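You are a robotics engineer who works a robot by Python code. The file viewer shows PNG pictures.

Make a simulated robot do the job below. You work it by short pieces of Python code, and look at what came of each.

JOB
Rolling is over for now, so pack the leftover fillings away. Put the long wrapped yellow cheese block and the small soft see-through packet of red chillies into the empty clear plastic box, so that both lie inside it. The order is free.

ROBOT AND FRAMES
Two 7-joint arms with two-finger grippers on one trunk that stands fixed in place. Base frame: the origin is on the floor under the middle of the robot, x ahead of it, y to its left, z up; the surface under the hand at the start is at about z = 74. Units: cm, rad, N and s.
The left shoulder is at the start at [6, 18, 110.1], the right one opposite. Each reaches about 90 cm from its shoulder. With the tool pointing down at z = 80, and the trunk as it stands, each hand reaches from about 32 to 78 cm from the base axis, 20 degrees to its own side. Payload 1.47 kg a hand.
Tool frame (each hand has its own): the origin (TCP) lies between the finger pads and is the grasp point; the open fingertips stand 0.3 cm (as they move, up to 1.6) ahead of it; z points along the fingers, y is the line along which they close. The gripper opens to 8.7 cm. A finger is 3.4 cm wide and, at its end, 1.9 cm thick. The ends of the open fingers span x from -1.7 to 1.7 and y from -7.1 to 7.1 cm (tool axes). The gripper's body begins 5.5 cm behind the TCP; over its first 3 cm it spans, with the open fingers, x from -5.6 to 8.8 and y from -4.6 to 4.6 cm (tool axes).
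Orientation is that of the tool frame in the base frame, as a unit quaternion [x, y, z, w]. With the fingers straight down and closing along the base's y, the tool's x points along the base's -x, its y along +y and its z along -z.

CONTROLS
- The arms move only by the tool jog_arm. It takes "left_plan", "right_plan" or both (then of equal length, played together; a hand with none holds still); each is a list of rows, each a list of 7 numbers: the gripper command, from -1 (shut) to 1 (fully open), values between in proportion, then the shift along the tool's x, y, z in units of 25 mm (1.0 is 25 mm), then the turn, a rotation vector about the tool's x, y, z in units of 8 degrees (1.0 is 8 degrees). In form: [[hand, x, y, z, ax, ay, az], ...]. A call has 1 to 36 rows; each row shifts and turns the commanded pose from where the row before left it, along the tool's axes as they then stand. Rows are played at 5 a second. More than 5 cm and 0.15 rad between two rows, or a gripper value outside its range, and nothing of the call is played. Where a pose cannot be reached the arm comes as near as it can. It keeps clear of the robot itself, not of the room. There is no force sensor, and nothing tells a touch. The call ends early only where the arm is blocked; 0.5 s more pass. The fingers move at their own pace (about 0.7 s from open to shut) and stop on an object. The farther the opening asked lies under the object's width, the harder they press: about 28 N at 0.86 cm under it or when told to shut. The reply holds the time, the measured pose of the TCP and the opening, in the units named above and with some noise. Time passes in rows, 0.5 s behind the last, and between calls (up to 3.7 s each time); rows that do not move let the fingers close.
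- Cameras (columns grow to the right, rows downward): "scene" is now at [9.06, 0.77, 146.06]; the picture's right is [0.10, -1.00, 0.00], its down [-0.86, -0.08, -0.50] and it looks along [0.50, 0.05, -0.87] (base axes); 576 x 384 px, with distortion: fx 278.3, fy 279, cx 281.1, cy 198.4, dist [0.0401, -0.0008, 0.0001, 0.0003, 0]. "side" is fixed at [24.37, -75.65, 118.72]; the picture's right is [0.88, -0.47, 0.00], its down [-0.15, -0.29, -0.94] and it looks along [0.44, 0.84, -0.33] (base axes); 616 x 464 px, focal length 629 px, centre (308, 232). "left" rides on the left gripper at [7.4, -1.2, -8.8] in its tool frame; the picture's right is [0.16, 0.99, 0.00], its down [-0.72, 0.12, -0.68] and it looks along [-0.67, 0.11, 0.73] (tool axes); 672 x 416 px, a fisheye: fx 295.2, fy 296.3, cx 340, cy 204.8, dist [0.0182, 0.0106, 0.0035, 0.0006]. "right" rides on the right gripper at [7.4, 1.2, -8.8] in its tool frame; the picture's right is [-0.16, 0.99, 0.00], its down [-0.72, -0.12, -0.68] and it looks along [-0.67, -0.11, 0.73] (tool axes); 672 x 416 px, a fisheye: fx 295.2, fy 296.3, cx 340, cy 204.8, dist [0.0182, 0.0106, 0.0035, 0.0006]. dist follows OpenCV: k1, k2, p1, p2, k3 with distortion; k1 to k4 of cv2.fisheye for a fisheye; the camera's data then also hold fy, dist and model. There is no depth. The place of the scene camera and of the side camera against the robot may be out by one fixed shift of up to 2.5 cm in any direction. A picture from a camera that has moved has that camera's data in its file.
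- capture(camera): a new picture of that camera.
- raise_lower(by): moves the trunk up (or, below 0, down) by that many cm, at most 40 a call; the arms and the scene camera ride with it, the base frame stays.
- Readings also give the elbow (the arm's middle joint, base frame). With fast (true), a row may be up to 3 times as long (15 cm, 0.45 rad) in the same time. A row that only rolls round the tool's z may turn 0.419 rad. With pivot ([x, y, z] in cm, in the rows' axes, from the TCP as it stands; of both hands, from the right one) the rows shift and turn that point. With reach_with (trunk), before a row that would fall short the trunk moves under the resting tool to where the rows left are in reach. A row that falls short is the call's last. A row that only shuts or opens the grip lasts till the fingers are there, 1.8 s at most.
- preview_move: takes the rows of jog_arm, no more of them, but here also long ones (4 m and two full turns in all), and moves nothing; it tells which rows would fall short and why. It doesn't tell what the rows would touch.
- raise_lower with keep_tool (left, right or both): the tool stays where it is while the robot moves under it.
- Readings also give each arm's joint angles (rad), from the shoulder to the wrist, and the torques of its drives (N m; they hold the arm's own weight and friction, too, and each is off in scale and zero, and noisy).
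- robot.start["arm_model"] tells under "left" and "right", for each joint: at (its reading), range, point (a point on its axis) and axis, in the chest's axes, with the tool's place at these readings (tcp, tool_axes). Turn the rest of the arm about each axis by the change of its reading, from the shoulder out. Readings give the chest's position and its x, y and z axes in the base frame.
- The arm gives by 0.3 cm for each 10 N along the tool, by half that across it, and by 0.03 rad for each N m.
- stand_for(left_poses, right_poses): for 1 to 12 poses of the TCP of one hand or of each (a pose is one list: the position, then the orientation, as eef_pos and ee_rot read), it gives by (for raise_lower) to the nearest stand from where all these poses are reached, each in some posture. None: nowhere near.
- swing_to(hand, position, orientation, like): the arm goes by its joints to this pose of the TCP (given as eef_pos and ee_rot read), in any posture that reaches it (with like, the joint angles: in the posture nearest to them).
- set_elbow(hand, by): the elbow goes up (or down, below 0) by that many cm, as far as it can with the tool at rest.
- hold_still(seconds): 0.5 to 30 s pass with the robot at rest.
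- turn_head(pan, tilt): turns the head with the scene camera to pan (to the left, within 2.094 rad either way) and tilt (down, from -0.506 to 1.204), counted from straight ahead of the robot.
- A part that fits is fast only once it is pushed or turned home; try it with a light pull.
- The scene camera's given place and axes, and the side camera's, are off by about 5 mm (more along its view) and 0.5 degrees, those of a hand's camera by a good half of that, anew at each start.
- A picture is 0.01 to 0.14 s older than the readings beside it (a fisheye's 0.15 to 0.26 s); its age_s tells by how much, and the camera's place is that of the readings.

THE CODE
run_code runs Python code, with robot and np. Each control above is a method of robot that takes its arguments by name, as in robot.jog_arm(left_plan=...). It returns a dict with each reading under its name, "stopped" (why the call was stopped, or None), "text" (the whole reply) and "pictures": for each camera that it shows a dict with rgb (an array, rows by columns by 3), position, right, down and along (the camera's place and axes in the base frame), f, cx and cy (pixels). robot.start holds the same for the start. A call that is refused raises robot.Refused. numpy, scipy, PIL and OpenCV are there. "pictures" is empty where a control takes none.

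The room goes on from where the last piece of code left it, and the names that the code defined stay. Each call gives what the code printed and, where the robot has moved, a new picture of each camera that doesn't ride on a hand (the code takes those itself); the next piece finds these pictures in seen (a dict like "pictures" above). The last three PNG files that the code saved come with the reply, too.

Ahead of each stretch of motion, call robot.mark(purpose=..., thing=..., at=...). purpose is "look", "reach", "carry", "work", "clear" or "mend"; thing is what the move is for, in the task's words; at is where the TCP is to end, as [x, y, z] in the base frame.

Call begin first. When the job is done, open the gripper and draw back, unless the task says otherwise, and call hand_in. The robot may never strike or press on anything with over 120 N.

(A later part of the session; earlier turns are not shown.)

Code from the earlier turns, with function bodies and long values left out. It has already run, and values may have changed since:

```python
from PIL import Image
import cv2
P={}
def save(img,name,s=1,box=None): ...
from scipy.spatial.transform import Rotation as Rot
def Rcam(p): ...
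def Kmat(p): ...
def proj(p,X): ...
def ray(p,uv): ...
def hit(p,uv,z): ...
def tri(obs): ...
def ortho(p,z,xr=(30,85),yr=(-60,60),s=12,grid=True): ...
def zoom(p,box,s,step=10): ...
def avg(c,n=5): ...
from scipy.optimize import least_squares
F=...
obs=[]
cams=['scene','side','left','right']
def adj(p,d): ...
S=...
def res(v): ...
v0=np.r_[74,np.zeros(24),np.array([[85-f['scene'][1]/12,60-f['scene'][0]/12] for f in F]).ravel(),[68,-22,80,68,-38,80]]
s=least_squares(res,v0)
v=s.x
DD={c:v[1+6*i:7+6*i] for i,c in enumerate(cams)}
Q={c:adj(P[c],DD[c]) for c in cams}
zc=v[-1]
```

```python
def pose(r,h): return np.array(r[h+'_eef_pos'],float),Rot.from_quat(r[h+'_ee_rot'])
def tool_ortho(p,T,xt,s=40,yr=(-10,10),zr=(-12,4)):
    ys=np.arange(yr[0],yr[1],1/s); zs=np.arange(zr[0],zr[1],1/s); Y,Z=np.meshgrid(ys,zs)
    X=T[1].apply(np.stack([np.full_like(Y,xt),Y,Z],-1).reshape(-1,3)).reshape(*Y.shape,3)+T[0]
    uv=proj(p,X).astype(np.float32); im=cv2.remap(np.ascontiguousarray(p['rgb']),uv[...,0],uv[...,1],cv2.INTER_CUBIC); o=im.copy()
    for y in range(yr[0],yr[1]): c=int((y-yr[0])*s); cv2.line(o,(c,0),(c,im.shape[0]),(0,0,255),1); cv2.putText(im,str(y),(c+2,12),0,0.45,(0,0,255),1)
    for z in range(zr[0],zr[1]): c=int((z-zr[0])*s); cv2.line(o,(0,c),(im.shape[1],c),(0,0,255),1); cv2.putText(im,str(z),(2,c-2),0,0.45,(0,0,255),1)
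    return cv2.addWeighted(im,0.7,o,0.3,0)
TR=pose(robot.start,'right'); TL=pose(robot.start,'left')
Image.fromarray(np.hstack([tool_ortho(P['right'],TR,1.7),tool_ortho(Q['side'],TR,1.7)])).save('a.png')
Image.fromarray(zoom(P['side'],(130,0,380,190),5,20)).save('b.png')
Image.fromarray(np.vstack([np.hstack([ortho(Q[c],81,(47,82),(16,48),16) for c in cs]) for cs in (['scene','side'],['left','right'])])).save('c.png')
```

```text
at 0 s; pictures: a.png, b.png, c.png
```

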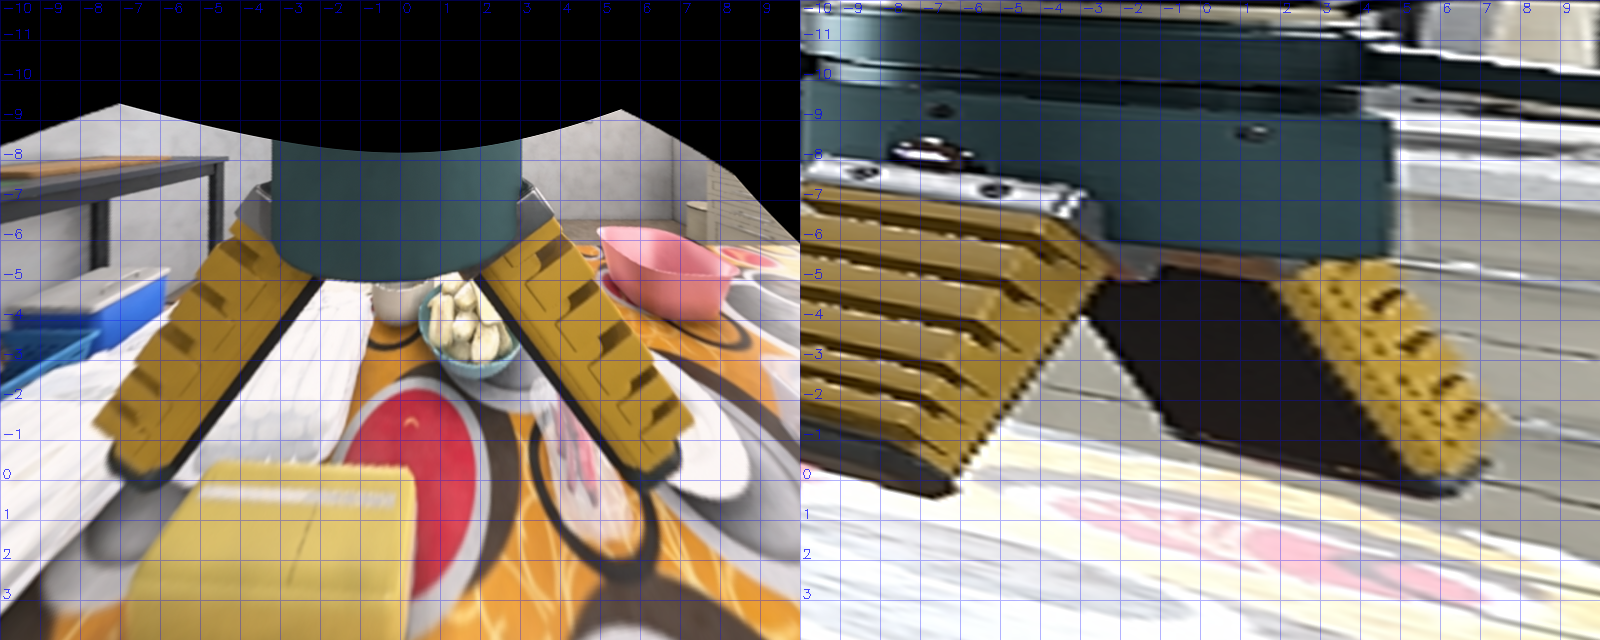

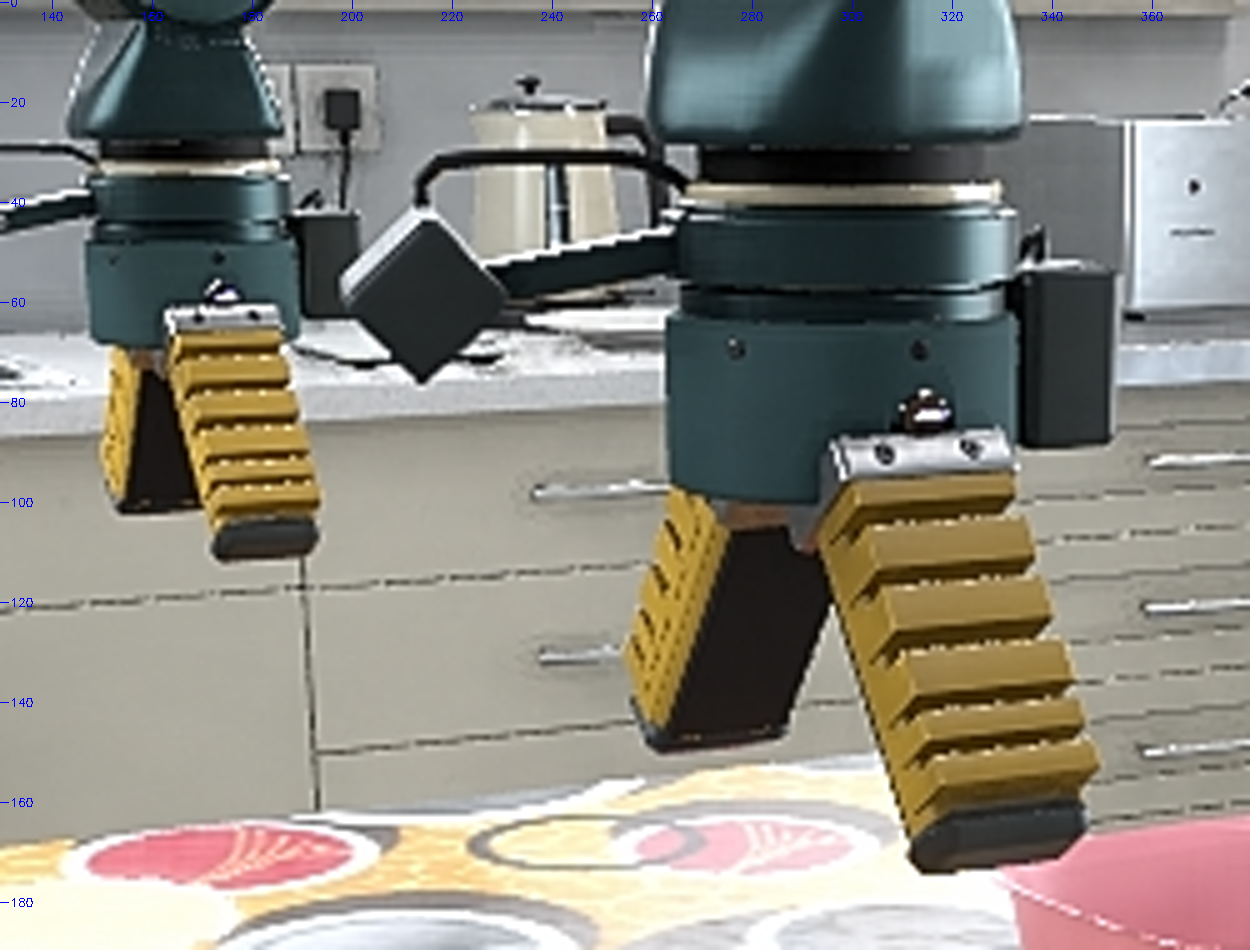

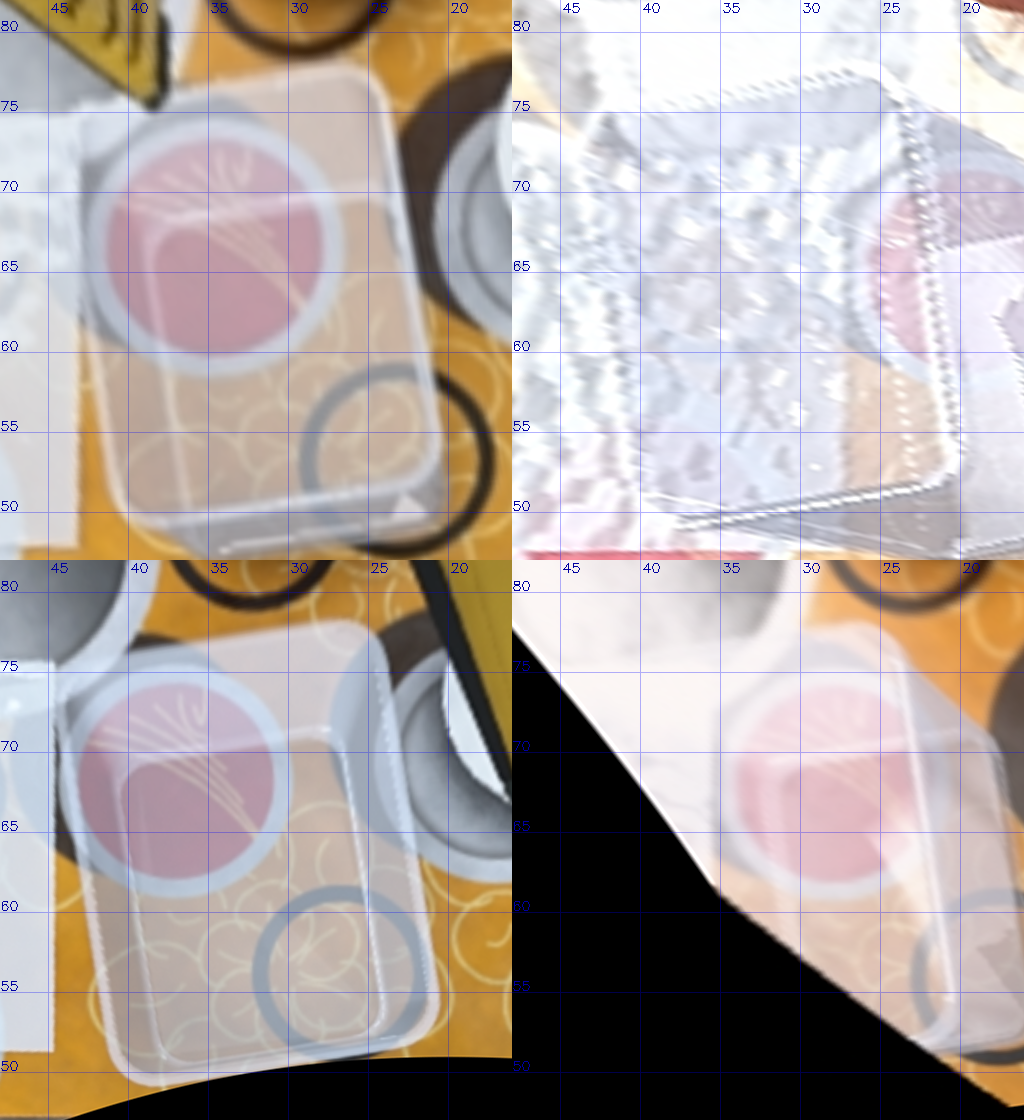

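```python
def quad(z,xr,yr,s): return np.vstack([np.hstack([ortho(Q[c],z,xr,yr,s) for c in cs]) for cs in (['scene','side'],['left','right'])])
Image.fromarray(quad(75.5,(63,87),(-16,14),22)).save('a.png')
Image.fromarray(quad(74.0,(47,82),(16,48),16)).save('b.png')
Image.fromarray(np.hstack([zoom(P['side'],(310,265,420,335),6,10),zoom(P['left'],(70,105,170,175),6,10)])).save('c.png')
```

```text
at 0 s; pictures: a.png, b.png, c.png
```

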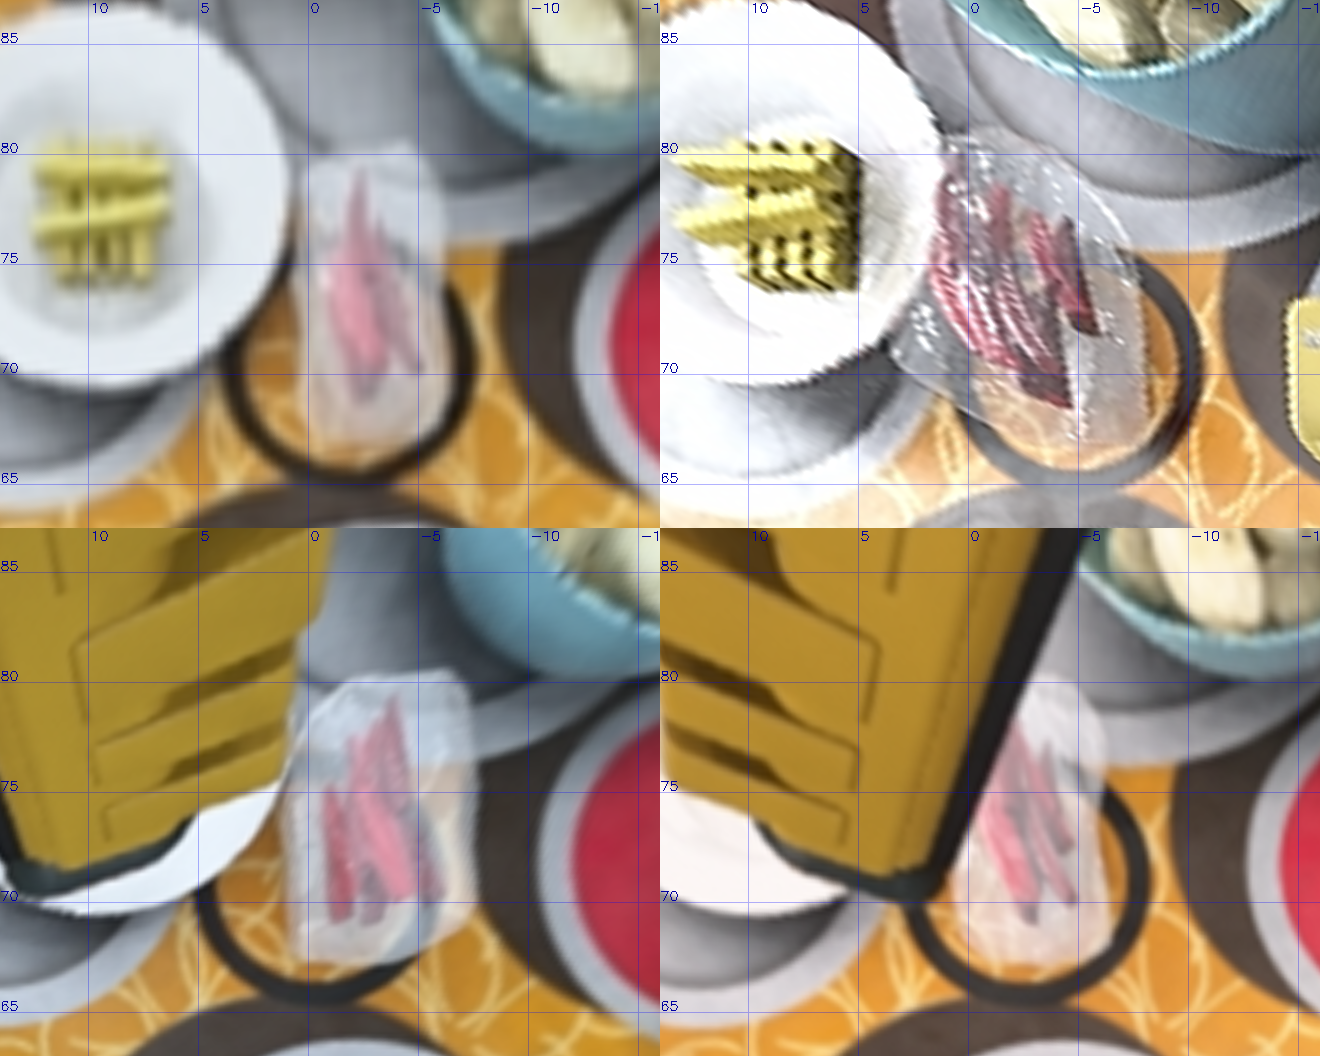

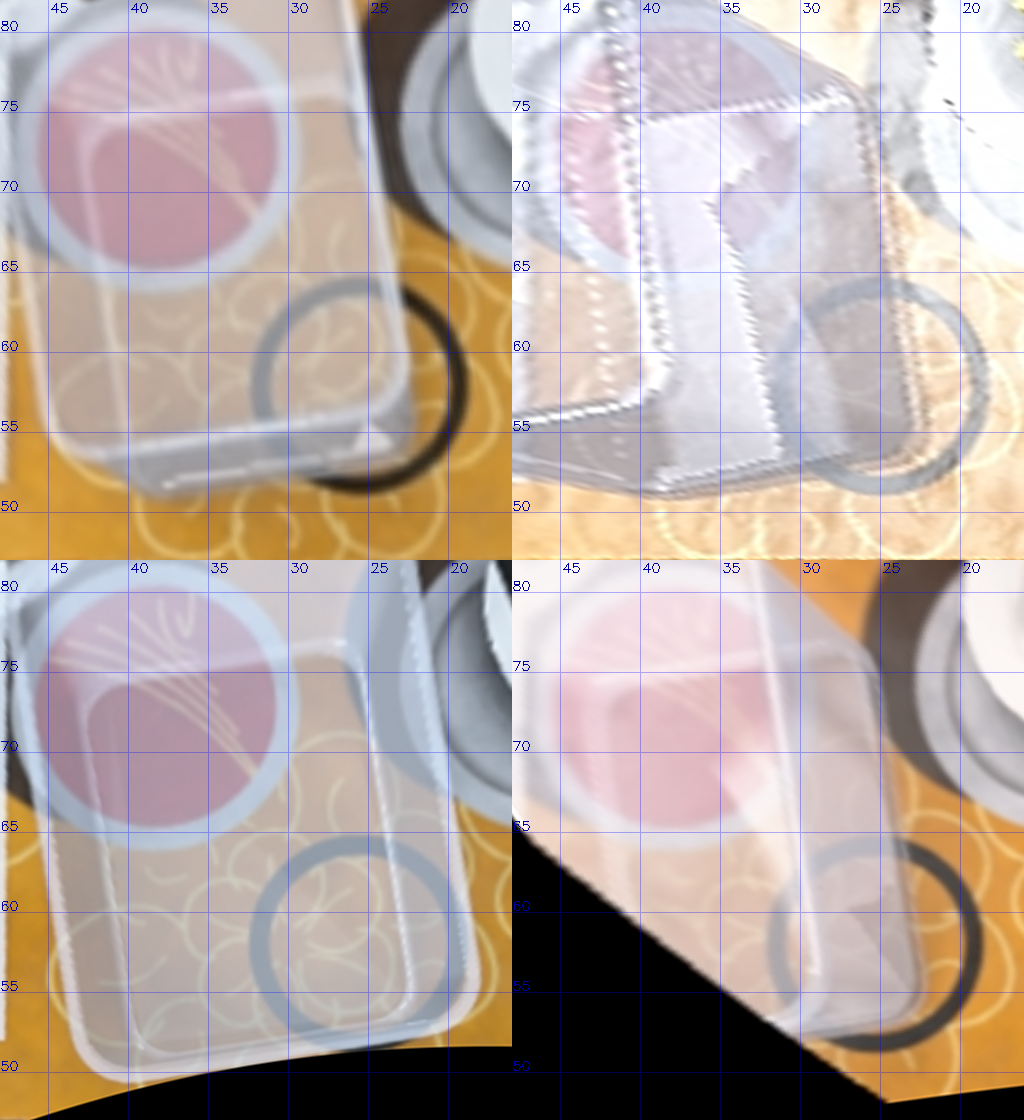

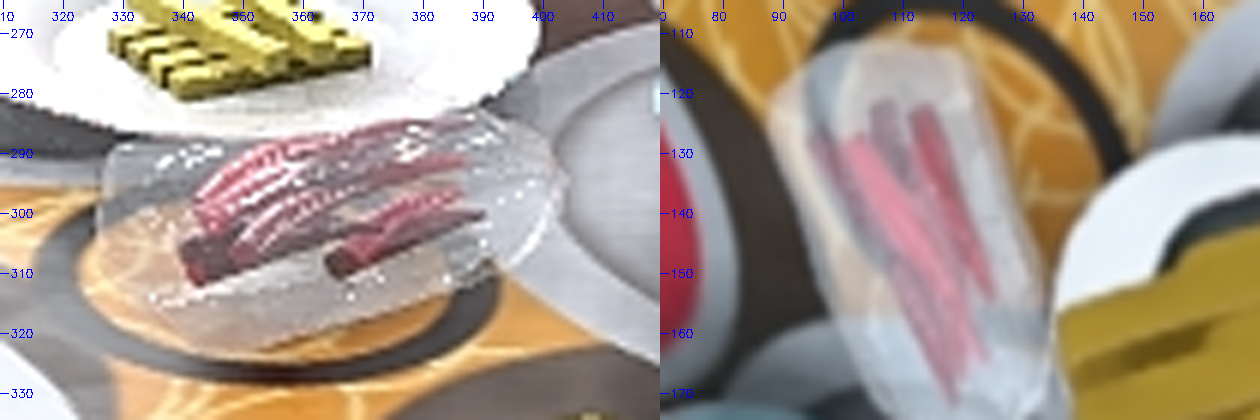

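```python
sil={'side':[(327,289),(326,303),(335,314),(349,323),(357,323),(390,311),(397,306),(403,296),(399,288),(389,283),(375,284),(350,287)],
'left':[(100,111),(118,112),(121,116),(133,148),(135,160),(133,173),(112,177),(105,172),(88,125),(89,119)],
'scene':[(304,126),(320,125),(323,130),(324,145),(321,154),(314,156),(305,154),(303,140)],
'right':[(435,130),(460,121),(473,123),(479,133),(482,150),(475,190),(450,191),(440,188),(434,180)]}
from matplotlib.path import Path
```

```text
Traceback (most recent call last):
  File "code8", line 6, in <module>
    from matplotlib.path import Path
ModuleNotFoundError: No module named 'matplotlib'
at 0 s; pictures: none, as the robot has not moved
```

```python
g=np.stack(np.meshgrid(np.arange(64,84,.2),np.arange(-9,4,.2),np.arange(73.8,80,.2),indexing='ij'),-1).reshape(-1,3)
ok=np.ones(len(g),bool)
for c,pl in sil.items():
    m=np.zeros((464*4,672*4),np.uint8); cv2.fillPoly(m,[(np.array(pl)*4).astype(np.int32)],1)
    uv=(proj(Q[c],g)*4).round().astype(int); uv[:,0]=uv[:,0].clip(0,m.shape[1]-1); uv[:,1]=uv[:,1].clip(0,m.shape[0]-1)
    ok&=m[uv[:,1],uv[:,0]]>0
H=g[ok]
for z in np.arange(73.8,79,0.6):
    h=H[abs(H[:,2]-z)<.05]
    if len(h): print('z',round(z,1),h.min(0)[:2],h.max(0)[:2])
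for x in np.arange(67,81,1.):
    h=H[abs(H[:,0]-x)<.05]
    if len(h): print('x',x,h.min(0)[1:],h.max(0)[1:])
AM=robot.start['arm_model']
def fk(h,q,chest):
    m=AM[h]; R=np.eye(3); t=np.zeros(3); pts=[]
    for i in range(7):
        p=np.array(m['point'][i]); a=np.array(m['axis'][i]); a=a/np.linalg.norm(a)
        pts.append(R@p+t+chest)
        Ri=Rot.from_rotvec(a*(q[i]-m['at'][i])).as_matrix()
        t=t+R@(p-Ri@p); R=R@Ri
    return R@np.array(m['tcp'])+t+chest, Rot.from_matrix(R@np.array(m['tool_axes']).T), np.array(pts)
def orient(yaw,pitch=0,roll=0):
    # yaw about base z of the start orientation; pitch>0: fingers lean to the (yawed) front; roll>0: fingers lean to the (yawed) left
    return Rot.from_euler('z',yaw,degrees=True)*Rot.from_euler('y',-pitch,degrees=True)*Rot.from_euler('x',roll,degrees=True)*Rot.from_quat([0,1,0,0])
def sf(h,poses):
    L=[list(map(float,p))+list(map(float,R.as_quat())) for p,R in poses]
    r=robot.stand_for(**{h+'_poses':L}); return r['text'] if isinstance(r,dict) and 'text' in r else r
print(orient(0,20).apply([0,0,1]),orient(0,0,20).apply([0,0,1]))
for pit,rol,pos in [(0,0,(61,28.3,78.5)),(5,5,(61.5,28.8,78.5)),(10,5,(62,29,78.5)),(15,0,(63,29.3,78.5)),(20,0,(64.5,29.5,78.5)),(25,0,(64.5,29.5,78.5)),(30,0,(65,29.6,78.5))]:
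    print(pit,rol,pos,sf('right',[(pos,orient(8.5,pit,rol))]))
for pit in (0,10,20,30): print('left packet',pit,sf('left',[((70.5,-2.7,75.5),orient(0,pit))]))
print('cheese',sf('right',[((65.6,-30.2,78.5),orient(-88.7))]))
```

```text
z 73.8 [69.  -5.8] [80.6 -0.2]
z 74.4 [68.4 -6.2] [80.4  0.2]
z 75.0 [67.8 -6.2] [80.2  0.6]
z 75.6 [67.4 -6.4] [79.8  0.6]
z 76.2 [67.  -6.2] [79.4  0.6]
z 76.8 [66.8 -5.8] [79.   0.4]
z 77.4 [66.8 -5.2] [78.4 -0.2]
z 78.0 [66.8 -4.6] [77.4 -1.2]
z 78.6 [66.8 -4. ] [73.  -2.4]
x 67.0 [-3.6 76.2] [-2.4 79. ]
x 68.0 [-5.4 74.8] [-0.6 78.8]
x 69.0 [-5.8 73.8] [-0.  78.8]
x 70.0 [-6.  73.8] [ 0.2 78.8]
x 71.0 [-6.2 73.8] [ 0.4 78.6]
x 72.0 [-6.4 73.8] [ 0.6 78.6]
x 73.0 [-6.2 73.8] [ 0.6 78.6]
x 74.0 [-6.2 73.8] [ 0.6 78.4]
x 75.0 [-6.2 73.8] [ 0.6 78.4]
x 76.0 [-6.2 73.8] [ 0.6 78.2]
x 77.0 [-6.  73.8] [ 0.6 78.2]
x 78.0 [-5.8 73.8] [ 0.4 77.6]
x 79.0 [-5.  73.8] [-0.4 76.8]
x 80.0 [-3.8 73.8] [-1.4 75.4]
[ 0.34  0.   -0.94] [ 0.    0.34 -0.94]
0 0 (61, 28.3, 78.5) by: None
5 5 (61.5, 28.8, 78.5) by: None
10 5 (62, 29, 78.5) by: None
15 0 (63, 29.3, 78.5) by: None
20 0 (64.5, 29.5, 78.5) by: None
25 0 (64.5, 29.5, 78.5) by: None
30 0 (65, 29.6, 78.5) by: None
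left packet 0 by: None
left packet 10 by: -10.0
left packet 20 by: -10.0
left packet 30 by: -10.0
cheese by: -10.0
at 0 s; pictures: scene, side
```

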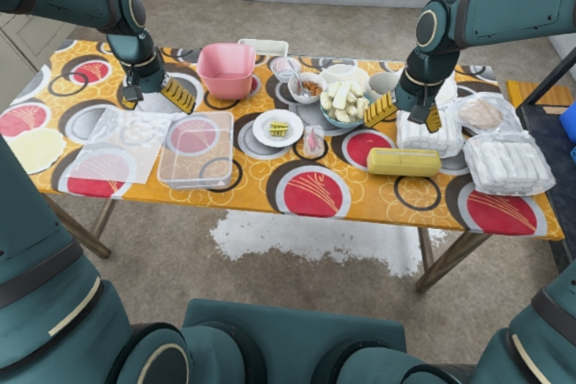

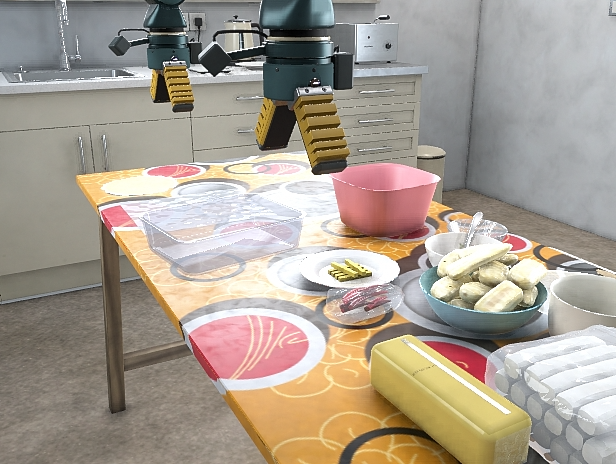

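```python
def ik(h,pos,R,chest,q0=None,n=1):
    rng=np.array(AM[h]['range']); best=None
    for k in range(n):
        q=np.array(AM[h]['at']) if q0 is None else np.array(q0)
        if k: q=np.clip(q+np.random.randn(7)*0.6,rng[:,0]+.03,rng[:,1]-.03)
        qq=q.copy()
        def f(q):
            p,Rr,_=fk(h,q,chest); return np.r_[p-pos,20*(Rr*R.inv()).as_rotvec(),0.02*(q-qq)]
        s=least_squares(f,q,bounds=(rng[:,0]+.02,rng[:,1]-.02)); e=np.linalg.norm(s.fun[:6])
        if best is None or e<best[0]-1e-2: best=(e,s.x)
    return best
ch=np.array([3.06,-.03,100.])
for pit,rol,pos in [(0,0,(61,28.3,78.5)),(5,5,(61.5,28.8,78.5)),(10,5,(62,29,78.5)),(15,0,(63,29.3,78.5)),(20,0,(64.5,29.5,78.5)),(25,0,(64.5,29.5,78.5)),(30,0,(65,29.6,78.5)),(40,0,(65.5,29.6,78.5))]:
    e,q=ik('right',np.array(pos),orient(8.5,pit,rol),ch,n=4); print(pit,rol,round(e,2),q,fk('right',q,ch)[2][3],sf('right',[(pos,orient(8.5,pit,rol))]))
for y in (0,10,15,20,25):
    print(y,[sf('right',[((63,y,78.5),orient(8.5,p))]) for p in (0,15,30,45)])
def row(T0,T1,g):
    return [g]+list(T0[1].inv().apply(np.array(T1[0])-T0[0])/2.5)+list(np.degrees((T0[1].inv()*T1[1]).as_rotvec())/8)
r=robot.preview_move(right_plan=[row(TR,((65.6,-30.2,78.5),orient(-88.7)),0.5)]); print(r['text'])
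r=robot.preview_move(right_plan=[row(TR,((65.6,-30.2,78.5),orient(91.3)),0.5)]); print(r['text'])
r=robot.preview_move(right_plan=[row(TR,((65,29.6,78.5),orient(8.5,30)),0.5)]); print(r['text'])
```

```text
0 0 1.07 [-0.68  1.72 -0.21  0.21 -0.06  1.39  0.56] [34.03  5.57 98.83] by: None
5 5 0.0 [-0.64  1.67  0.06  0.32 -0.32  1.26  0.59] [ 34.61   4.89 100.56] by: None
10 5 0.0 [-0.65  1.57  0.03  0.55 -0.36  1.07  0.65] [ 34.91   4.11 104.25] by: None
15 0 0.0 [-0.69  1.62 -0.03  0.46 -0.42  1.09  0.7 ] [ 33.92   5.58 102.65] by: None
20 0 0.0 [-0.7   1.62 -0.06  0.47 -0.46  1.01  0.74] [ 33.86   5.65 102.66] by: None
25 0 0.0 [-0.73  1.54 -0.12  0.67 -0.51  0.84  0.84] [ 33.44   5.58 105.78] by: None
30 0 0.0 [-0.77  1.52 -0.18  0.76 -0.55  0.73  0.93] [ 32.81   6.01 106.87] by: None
40 0 0.0 [-0.89  1.51 -0.39  0.92 -0.58  0.5   1.13] [ 30.31   8.1  108.36] by: None
0 ['by: -10.0', 'by: 0.0', 'by: 0.0', 'by: 0.0']
10 ['by: -10.0', 'by: -10.0', 'by: 0.0', 'by: 0.0']
15 ['by: -10.0', 'by: -10.0', 'by: -10.0', 'by: 0.0']
20 ['by: None', 'by: -10.0', 'by: -10.0', 'by: -10.0']
25 ['by: None', 'by: None', 'by: 0.0', 'by: -10.0']
every row is in reach
every row is in reach
every row is in reach
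at 0 s; pictures: scene, side
```

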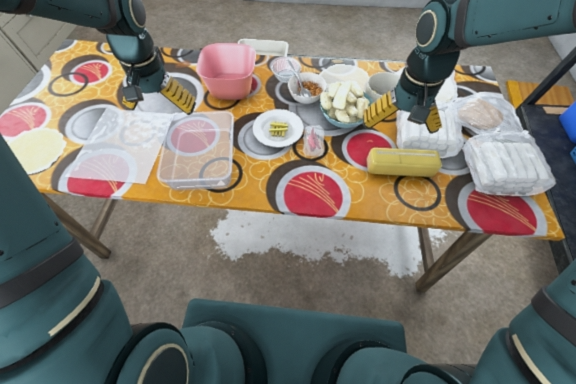

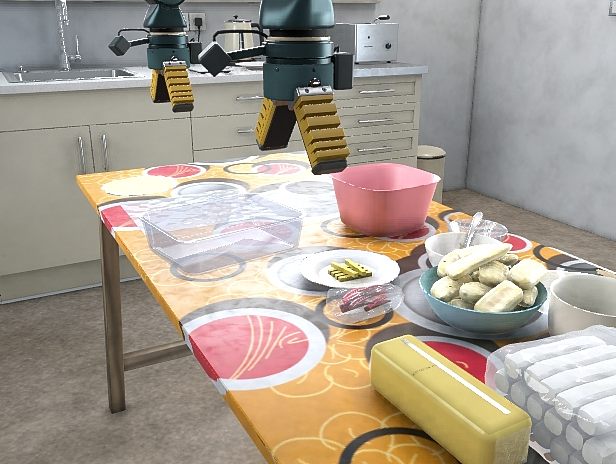

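```python
from scipy.interpolate import PchipInterpolator
BC=np.array([63.7,32.7]); BY=8.7
def boxpt(X,L,z):
    a=np.radians(BY); return np.array([BC[0]+X*np.cos(a)-L*np.sin(a),BC[1]+X*np.sin(a)+L*np.cos(a),z])
def G(gap): return float(np.clip(gap/8.7*2-1,-1,1))
def path(T0,g0,wps,vmax=3.8,wmax=0.125,n=None):
    # wps: list of (pos,R,g); smooth curve with eased start and end -> list of poses
    Ps=np.array([T0[0]]+[w[0] for w in wps],float); Rs=[T0[1]]+[w[1] for w in wps]; gs=np.array([g0]+[w[2] for w in wps])
    rv=np.array([(R*Rs[0].inv()).as_rotvec() for R in Rs])
    d=[max(np.linalg.norm(Ps[i+1]-Ps[i])/vmax,(Rs[i+1]*Rs[i].inv()).magnitude()/wmax,1e-3) for i in range(len(wps))]
    s=np.r_[0,np.cumsum(d)]; f=PchipInterpolator(s,np.c_[Ps,rv,gs])
    u=np.linspace(0,s[-1],600); Y=f(u)
    st=np.maximum(np.linalg.norm(np.diff(Y[:,:3],axis=0),axis=1)/vmax,np.linalg.norm(np.diff(Y[:,3:6],axis=0),axis=1)/wmax)+1e-9
    a=np.r_[0,np.cumsum(st)]
    if n is None: n=int(np.ceil(a[-1]))+3
    w=np.minimum(np.minimum((np.arange(n)+.7)/2.7,(n-np.arange(n)-.5)/3.0),1); t=np.cumsum(w)/w.sum()
    Y=f(np.interp(t*a[-1],a,u))
    return [(y[:3],Rot.from_rotvec(y[3:6])*Rs[0],float(np.clip(y[6],-1,1))) for y in Y]
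def rows(T0,ps):
    out=[];T=T0
    for p,R,g in ps: out.append([float(x) for x in row(T,(p,R),g)]); T=(p,R)
    return out
def show(r):
    for k in r:
        if k in('stopped','time','chest position') or k.endswith(('eef_pos','finger_gap','joint angles','joint torques')): print(k,r[k])
    for h in('left','right'):
        print(h,'yaw/pitch/roll',(Rot.from_quat(r[h+'_ee_rot'])*Rot.from_quat([0,1,0,0]).inv()).as_euler('ZYX',degrees=True)*[1,-1,1])
robot.mark(purpose='reach',thing='packet of red chillies',at=[70.2,-2.9,75.8])
r=robot.raise_lower(by=-8); show(r); last=r
TL=pose(r,'left'); TR=pose(r,'right')
RP=orient(0,12)
pre=np.array([68.9,-2.9,84.5])
ps=path(TL,1,[((65,10,91.5),orient(0,8),0.6),(pre,RP,0.4)])
print(len(ps),robot.preview_move(left_plan=rows(TL,ps+[(np.array([70.2,-2.9,75.8]),RP,0.4)]))['text'])
for pit,rol,X,L,yw in [(10,0,1.5,-3,15),(15,0,2,-3,15),(15,4,2,-3,15),(20,0,2.5,-3,15),(20,0,3.3,-3,15),(25,0,3.3,-3,15)]:
    p=boxpt(X,L,78.8)
    print(pit,rol,p,ik('right',p,orient(yw,pit,rol),np.array(r['chest position']),n=2))
```

```text
stopped None
time 1.5
left_eef_pos [55.49, 32.75, 94.34]
left_finger_gap 8.66
left_joint angles [0.108, 0.48, -0.12, 1.66, -0.353, 0.96, -0.016]
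left_joint torques [-4.65, -17.09, 3.07, -6.38, -0.01, -0.11, -0.02]
right_eef_pos [54.2, -18.32, 95.27]
right_finger_gap 8.69
right_joint angles [-0.115, 0.48, -0.042, 1.785, -0.41, 0.944, 0.332]
right_joint torques [-5.03, -14.99, 3.2, -7.12, -0.15, -0.03, 0.15]
chest position [2.9, -0.1, 102.09]
left yaw/pitch/roll [ 0. -0.  0.]
right yaw/pitch/roll [ 0.23  0.11 -0.  ]
14 every row is in reach
10 0 [65.64 29.96 78.8 ] (np.float64(2.44424680927301), array([-0.69,  1.76, -0.42,  0.21,  0.08,  1.15,  0.43]))
15 0 [66.13 30.04 78.8 ] (np.float64(1.7039282379936396), array([-0.69,  1.77, -0.4 ,  0.21,  0.02,  1.1 ,  0.46]))
15 4 [66.13 30.04 78.8 ] (np.float64(1.3055178256219326), array([-0.66,  1.76, -0.21,  0.21, -0.11,  1.08,  0.44]))
20 0 [66.63 30.11 78.8 ] (np.float64(0.9880871230498967), array([-0.7 ,  1.78, -0.45,  0.21,  0.03,  1.04,  0.48]))
20 0 [67.42 30.23 78.8 ] (np.float64(1.4996305845516884), array([-0.68,  1.77, -0.34,  0.21, -0.09,  1.02,  0.49]))
25 0 [67.42 30.23 78.8 ] (np.float64(0.49609684214292427), array([-0.7 ,  1.78, -0.42,  0.21, -0.06,  0.97,  0.51]))
at 2 s; pictures: scene, side
```

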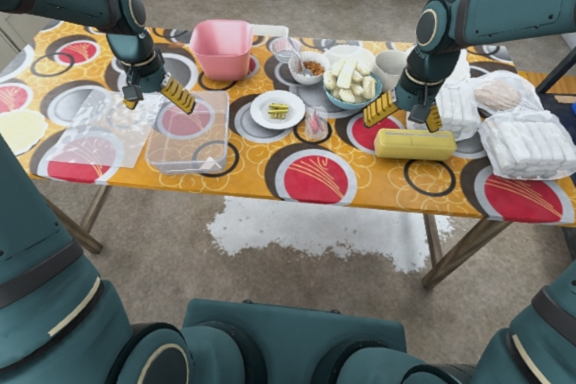

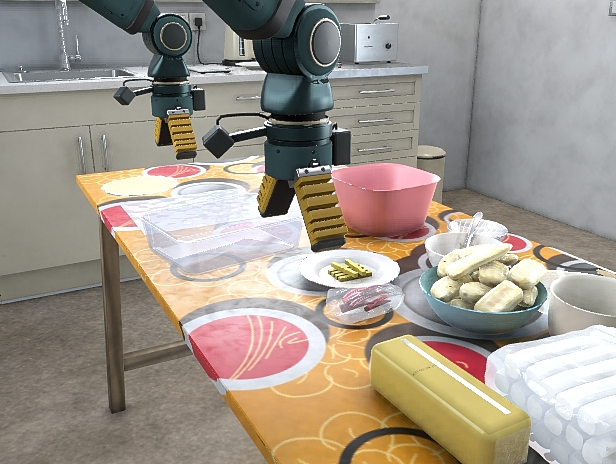

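```python
ch=np.array(last['chest position'])
for pit in (15,20,25,30):
    for X in (0,1.5,3):
        p=boxpt(X,-2.8,79.7); R=orient(15,pit,0)
        t=robot.preview_move(right_plan=[row(TR,(p+[0,0,10],R),0.5),row((p+[0,0,10],R),(p,R),0.5)])['text']
        e,q=ik('right',p,R,ch)
        print(pit,X,round(e,2),round(q[3],2),t[:200].replace('\n',' | '))
```

```text
15 0 0.49 0.21 right hand would fall short: row 1, 2 (row 1: the arm would meet the other arm; short by 3.4 cm and 0.017 rad; no clear posture reaches the last pose from here; it does with the tool turned by [0.436,
15 1.5 1.42 0.21 right hand would fall short: row 1, 2 (row 1: the arm is stretched; short by 2.9 cm and 0.017 rad; no clear posture reaches the last pose from here; it does with the tool turned by [0.436, -0.262, 0.0
15 3 2.37 0.21 right hand would fall short: row 1, 2 (row 1: the arm is stretched; short by 4.7 cm and 0.035 rad; no clear posture reaches the last pose from here; with reach_with the robot looks for a place from wh
20 0 0.0 0.5 right hand would fall short: row 1, 2 (row 1: the arm would meet the other arm; short by 3.7 cm and 0.035 rad; no clear posture reaches the last pose from here; it does with the tool turned by [0.436,
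20 1.5 0.39 0.21 right hand would fall short: row 1, 2 (row 1: the arm would meet the other arm; short by 3.2 cm and 0.035 rad; no clear posture reaches the last pose from here; it does with the tool turned by [0.436,
20 3 1.34 0.21 right hand would fall short: row 1, 2 (row 1: the arm is stretched; short by 2.7 cm and 0.017 rad; no clear posture reaches the last pose from here; it does with the tool turned by [0.436, -0.262, 0.1
25 0 0.0 0.7 right hand would fall short: row 1, 2 (row 1: the arm would meet the other arm; short by 3.5 cm and 0.035 rad; the last pose is in reach with the trunk moved by 10.0 cm; with reach_with the robot look
25 1.5 0.0 0.52 right hand would fall short: row 1, 2 (row 1: the arm would meet the other arm; short by 3.4 cm and 0.035 rad; no clear posture reaches the last pose from here; it does with the tool turned by [0.419,
25 3 0.33 0.21 right hand would fall short: row 1, 2 (row 1: the arm would meet the other arm; short by 3.0 cm and 0.035 rad; no clear posture reaches the last pose from here; it does with the tool turned by [0.419,
30 0 0.0 0.83 right hand would fall short: row 1, 2 (row 1: the arm would meet the other arm; short by 3.2 cm and 0.035 rad; the last pose is in reach with the trunk moved by 10.0 cm; with reach_with the robot look
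30 1.5 0.0 0.7 right hand would fall short: row 1, 2 (row 1: the arm would meet the other arm; short by 3.1 cm and 0.035 rad; the last pose is in reach with the trunk moved by 10.0 cm; with reach_with the robot look
30 3 0.0 0.52 right hand would fall short: row 1, 2 (row 1: the arm would meet the other arm; short by 3.0 cm and 0.035 rad; no clear posture reaches the last pose from here; it does with the tool turned by [0.401,
at 2 s; pictures: scene, side
```

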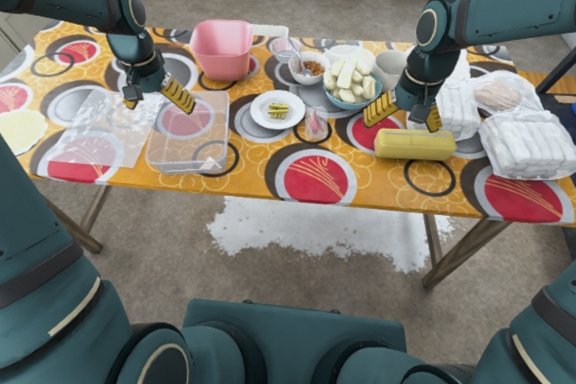

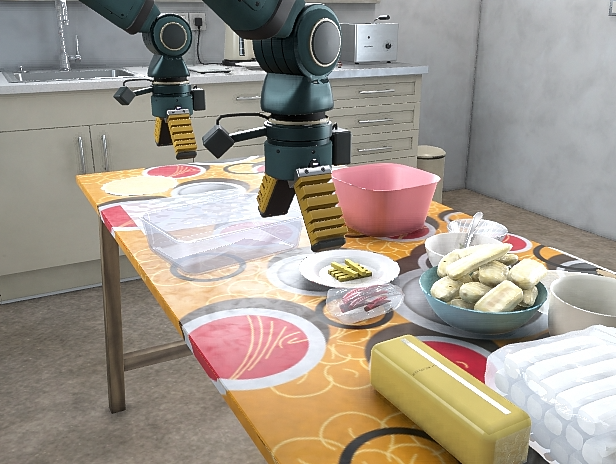

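```python
robot.mark(purpose='reach',thing='packet of red chillies',at=[70.2,-2.9,75.8])
pre=np.array([69.2,-2.9,83.0])
ps=path(TL,1,[((65,10,90.5),orient(0,8),0.6),(pre,RP,0.4)])
r=robot.jog_arm(left_plan=rows(TL,ps)); show(r); last=r
CL=(pre,RP)
TL=pose(r,'left')
pl=adj(avg('left',3),np.zeros(6)); 
def cap(c,n=3):
    p=avg(c,n); return adj(p,DD[c]) if c in('scene','side') else p
sd=cap('side')
save(pl['rgb'],'a.png',2)
Image.fromarray(np.hstack([tool_ortho(pl,TL,1.7),ortho(pl,76,(63,83),(-14,8),32)])).save('b.png')
Image.fromarray(zoom(sd,(260,160,460,340),5,20)).save('c.png')
```

```text
stopped None
time 4.7
left_eef_pos [69.32, -2.95, 82.88]
left_finger_gap 6.28
left_joint angles [-0.384, 1.143, -0.124, 1.152, -0.4, 0.803, 0.572]
left_joint torques [-6.72, -24.64, 2.51, -6.74, -0.02, -0.2, -0.03]
right_eef_pos [54.19, -18.33, 95.35]
right_finger_gap 8.69
right_joint angles [-0.115, 0.482, -0.042, 1.787, -0.412, 0.944, 0.332]
right_joint torques [-5.09, -15.17, 3.84, -7.58, 0.07, 0.06, 0.08]
chest position [2.91, -0.1, 102.08]
left yaw/pitch/roll [ 0.1  11.82  0.1 ]
right yaw/pitch/roll [ 0.11  0.11 -0.  ]
at 5 s; pictures: scene, side, a.png, b.png, c.png
```

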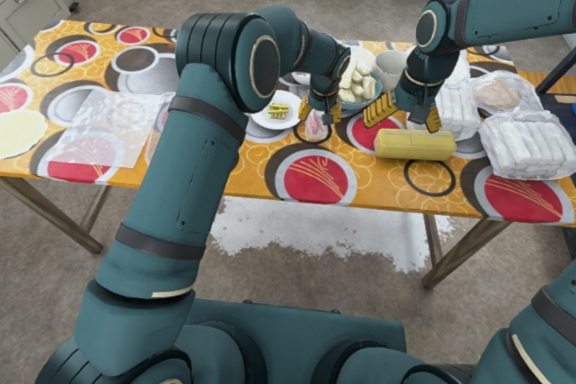

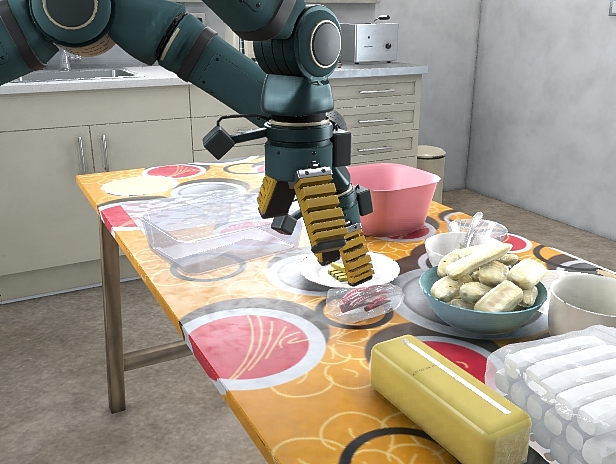

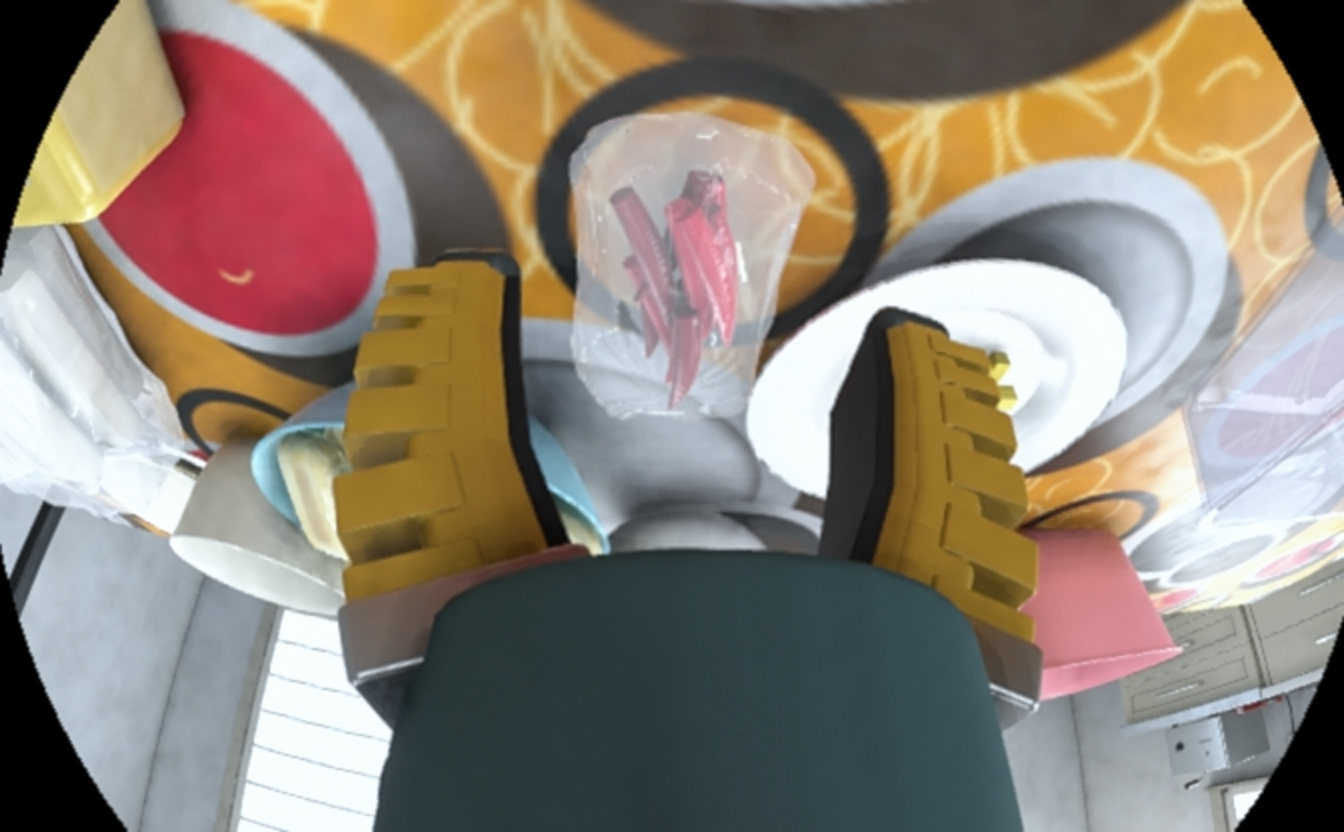

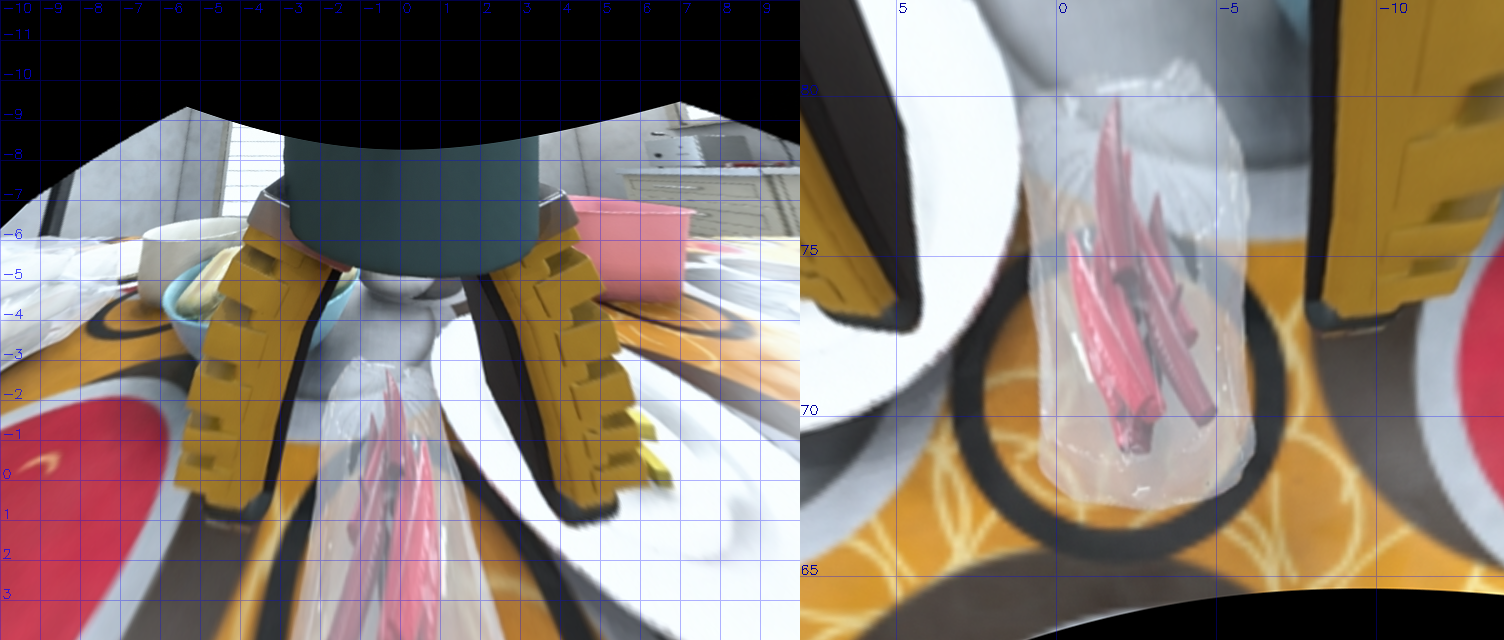

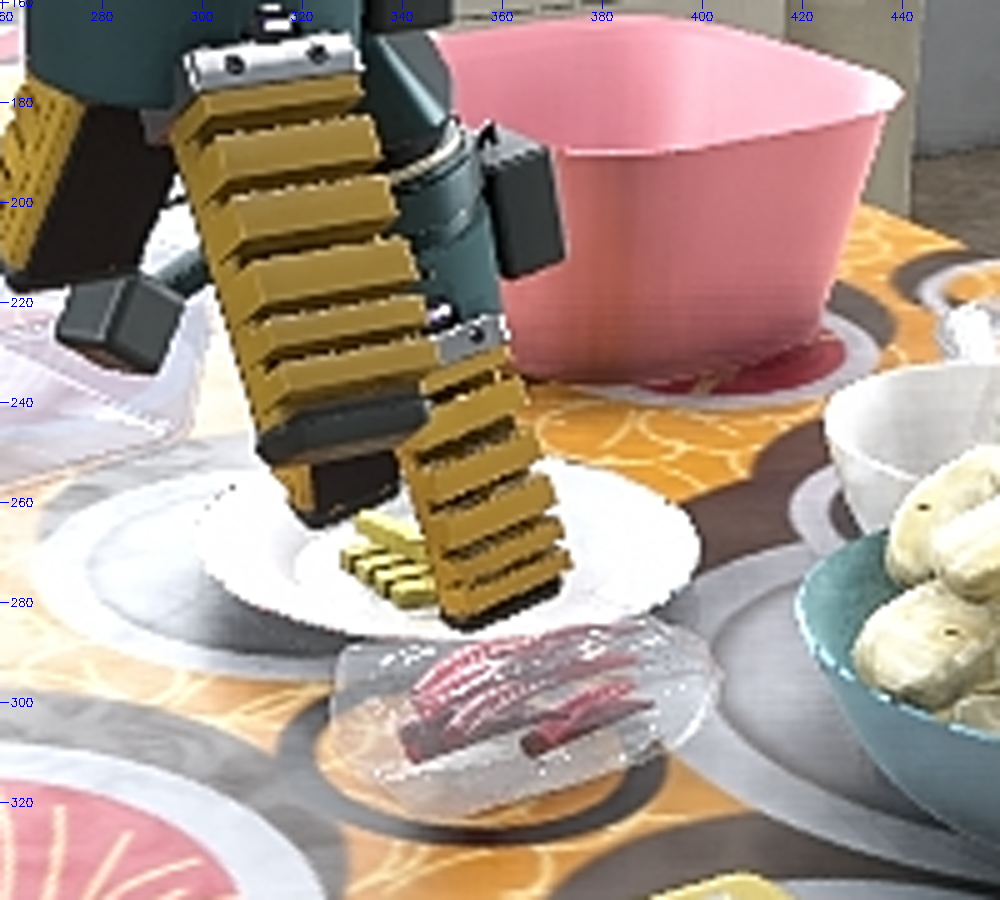

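```python
gp=np.array([69.85,-2.85,75.9])
robot.mark(purpose='reach',thing='packet of red chillies',at=list(gp))
ps=path(CL,G(6.85),[(gp,RP,G(6.85))],vmax=2.0)
r=robot.jog_arm(left_plan=rows(CL,ps)); show(r); last=r
CL=(gp,RP); TL=pose(r,'left')
pl=cap('left'); sd=cap('side')
save(pl['rgb'],'a.png',2)
Image.fromarray(np.hstack([tool_ortho(pl,TL,1.7),tool_ortho(pl,TL,-1.7)])).save('b.png')
Image.fromarray(zoom(sd,(260,190,460,340),5,20)).save('c.png')
```

```text
stopped None
time 6.6
left_eef_pos [69.8, -2.84, 75.78]
left_finger_gap 6.96
left_joint angles [-0.346, 1.279, -0.136, 1.084, -0.403, 0.724, 0.572]
left_joint torques [-8.29, -24.74, 2.57, -6.51, -0.04, -0.39, -0.01]
right_eef_pos [54.19, -18.32, 95.35]
right_finger_gap 8.69
right_joint angles [-0.115, 0.482, -0.042, 1.785, -0.41, 0.944, 0.332]
right_joint torques [-5.25, -15.09, 3.45, -7.27, 0.0, 0.02, 0.06]
chest position [2.91, -0.1, 102.08]
left yaw/pitch/roll [ 0.   11.82  0.  ]
right yaw/pitch/roll [ 0.23  0.11 -0.  ]
at 7 s; pictures: scene, side, a.png, b.png, c.png
```

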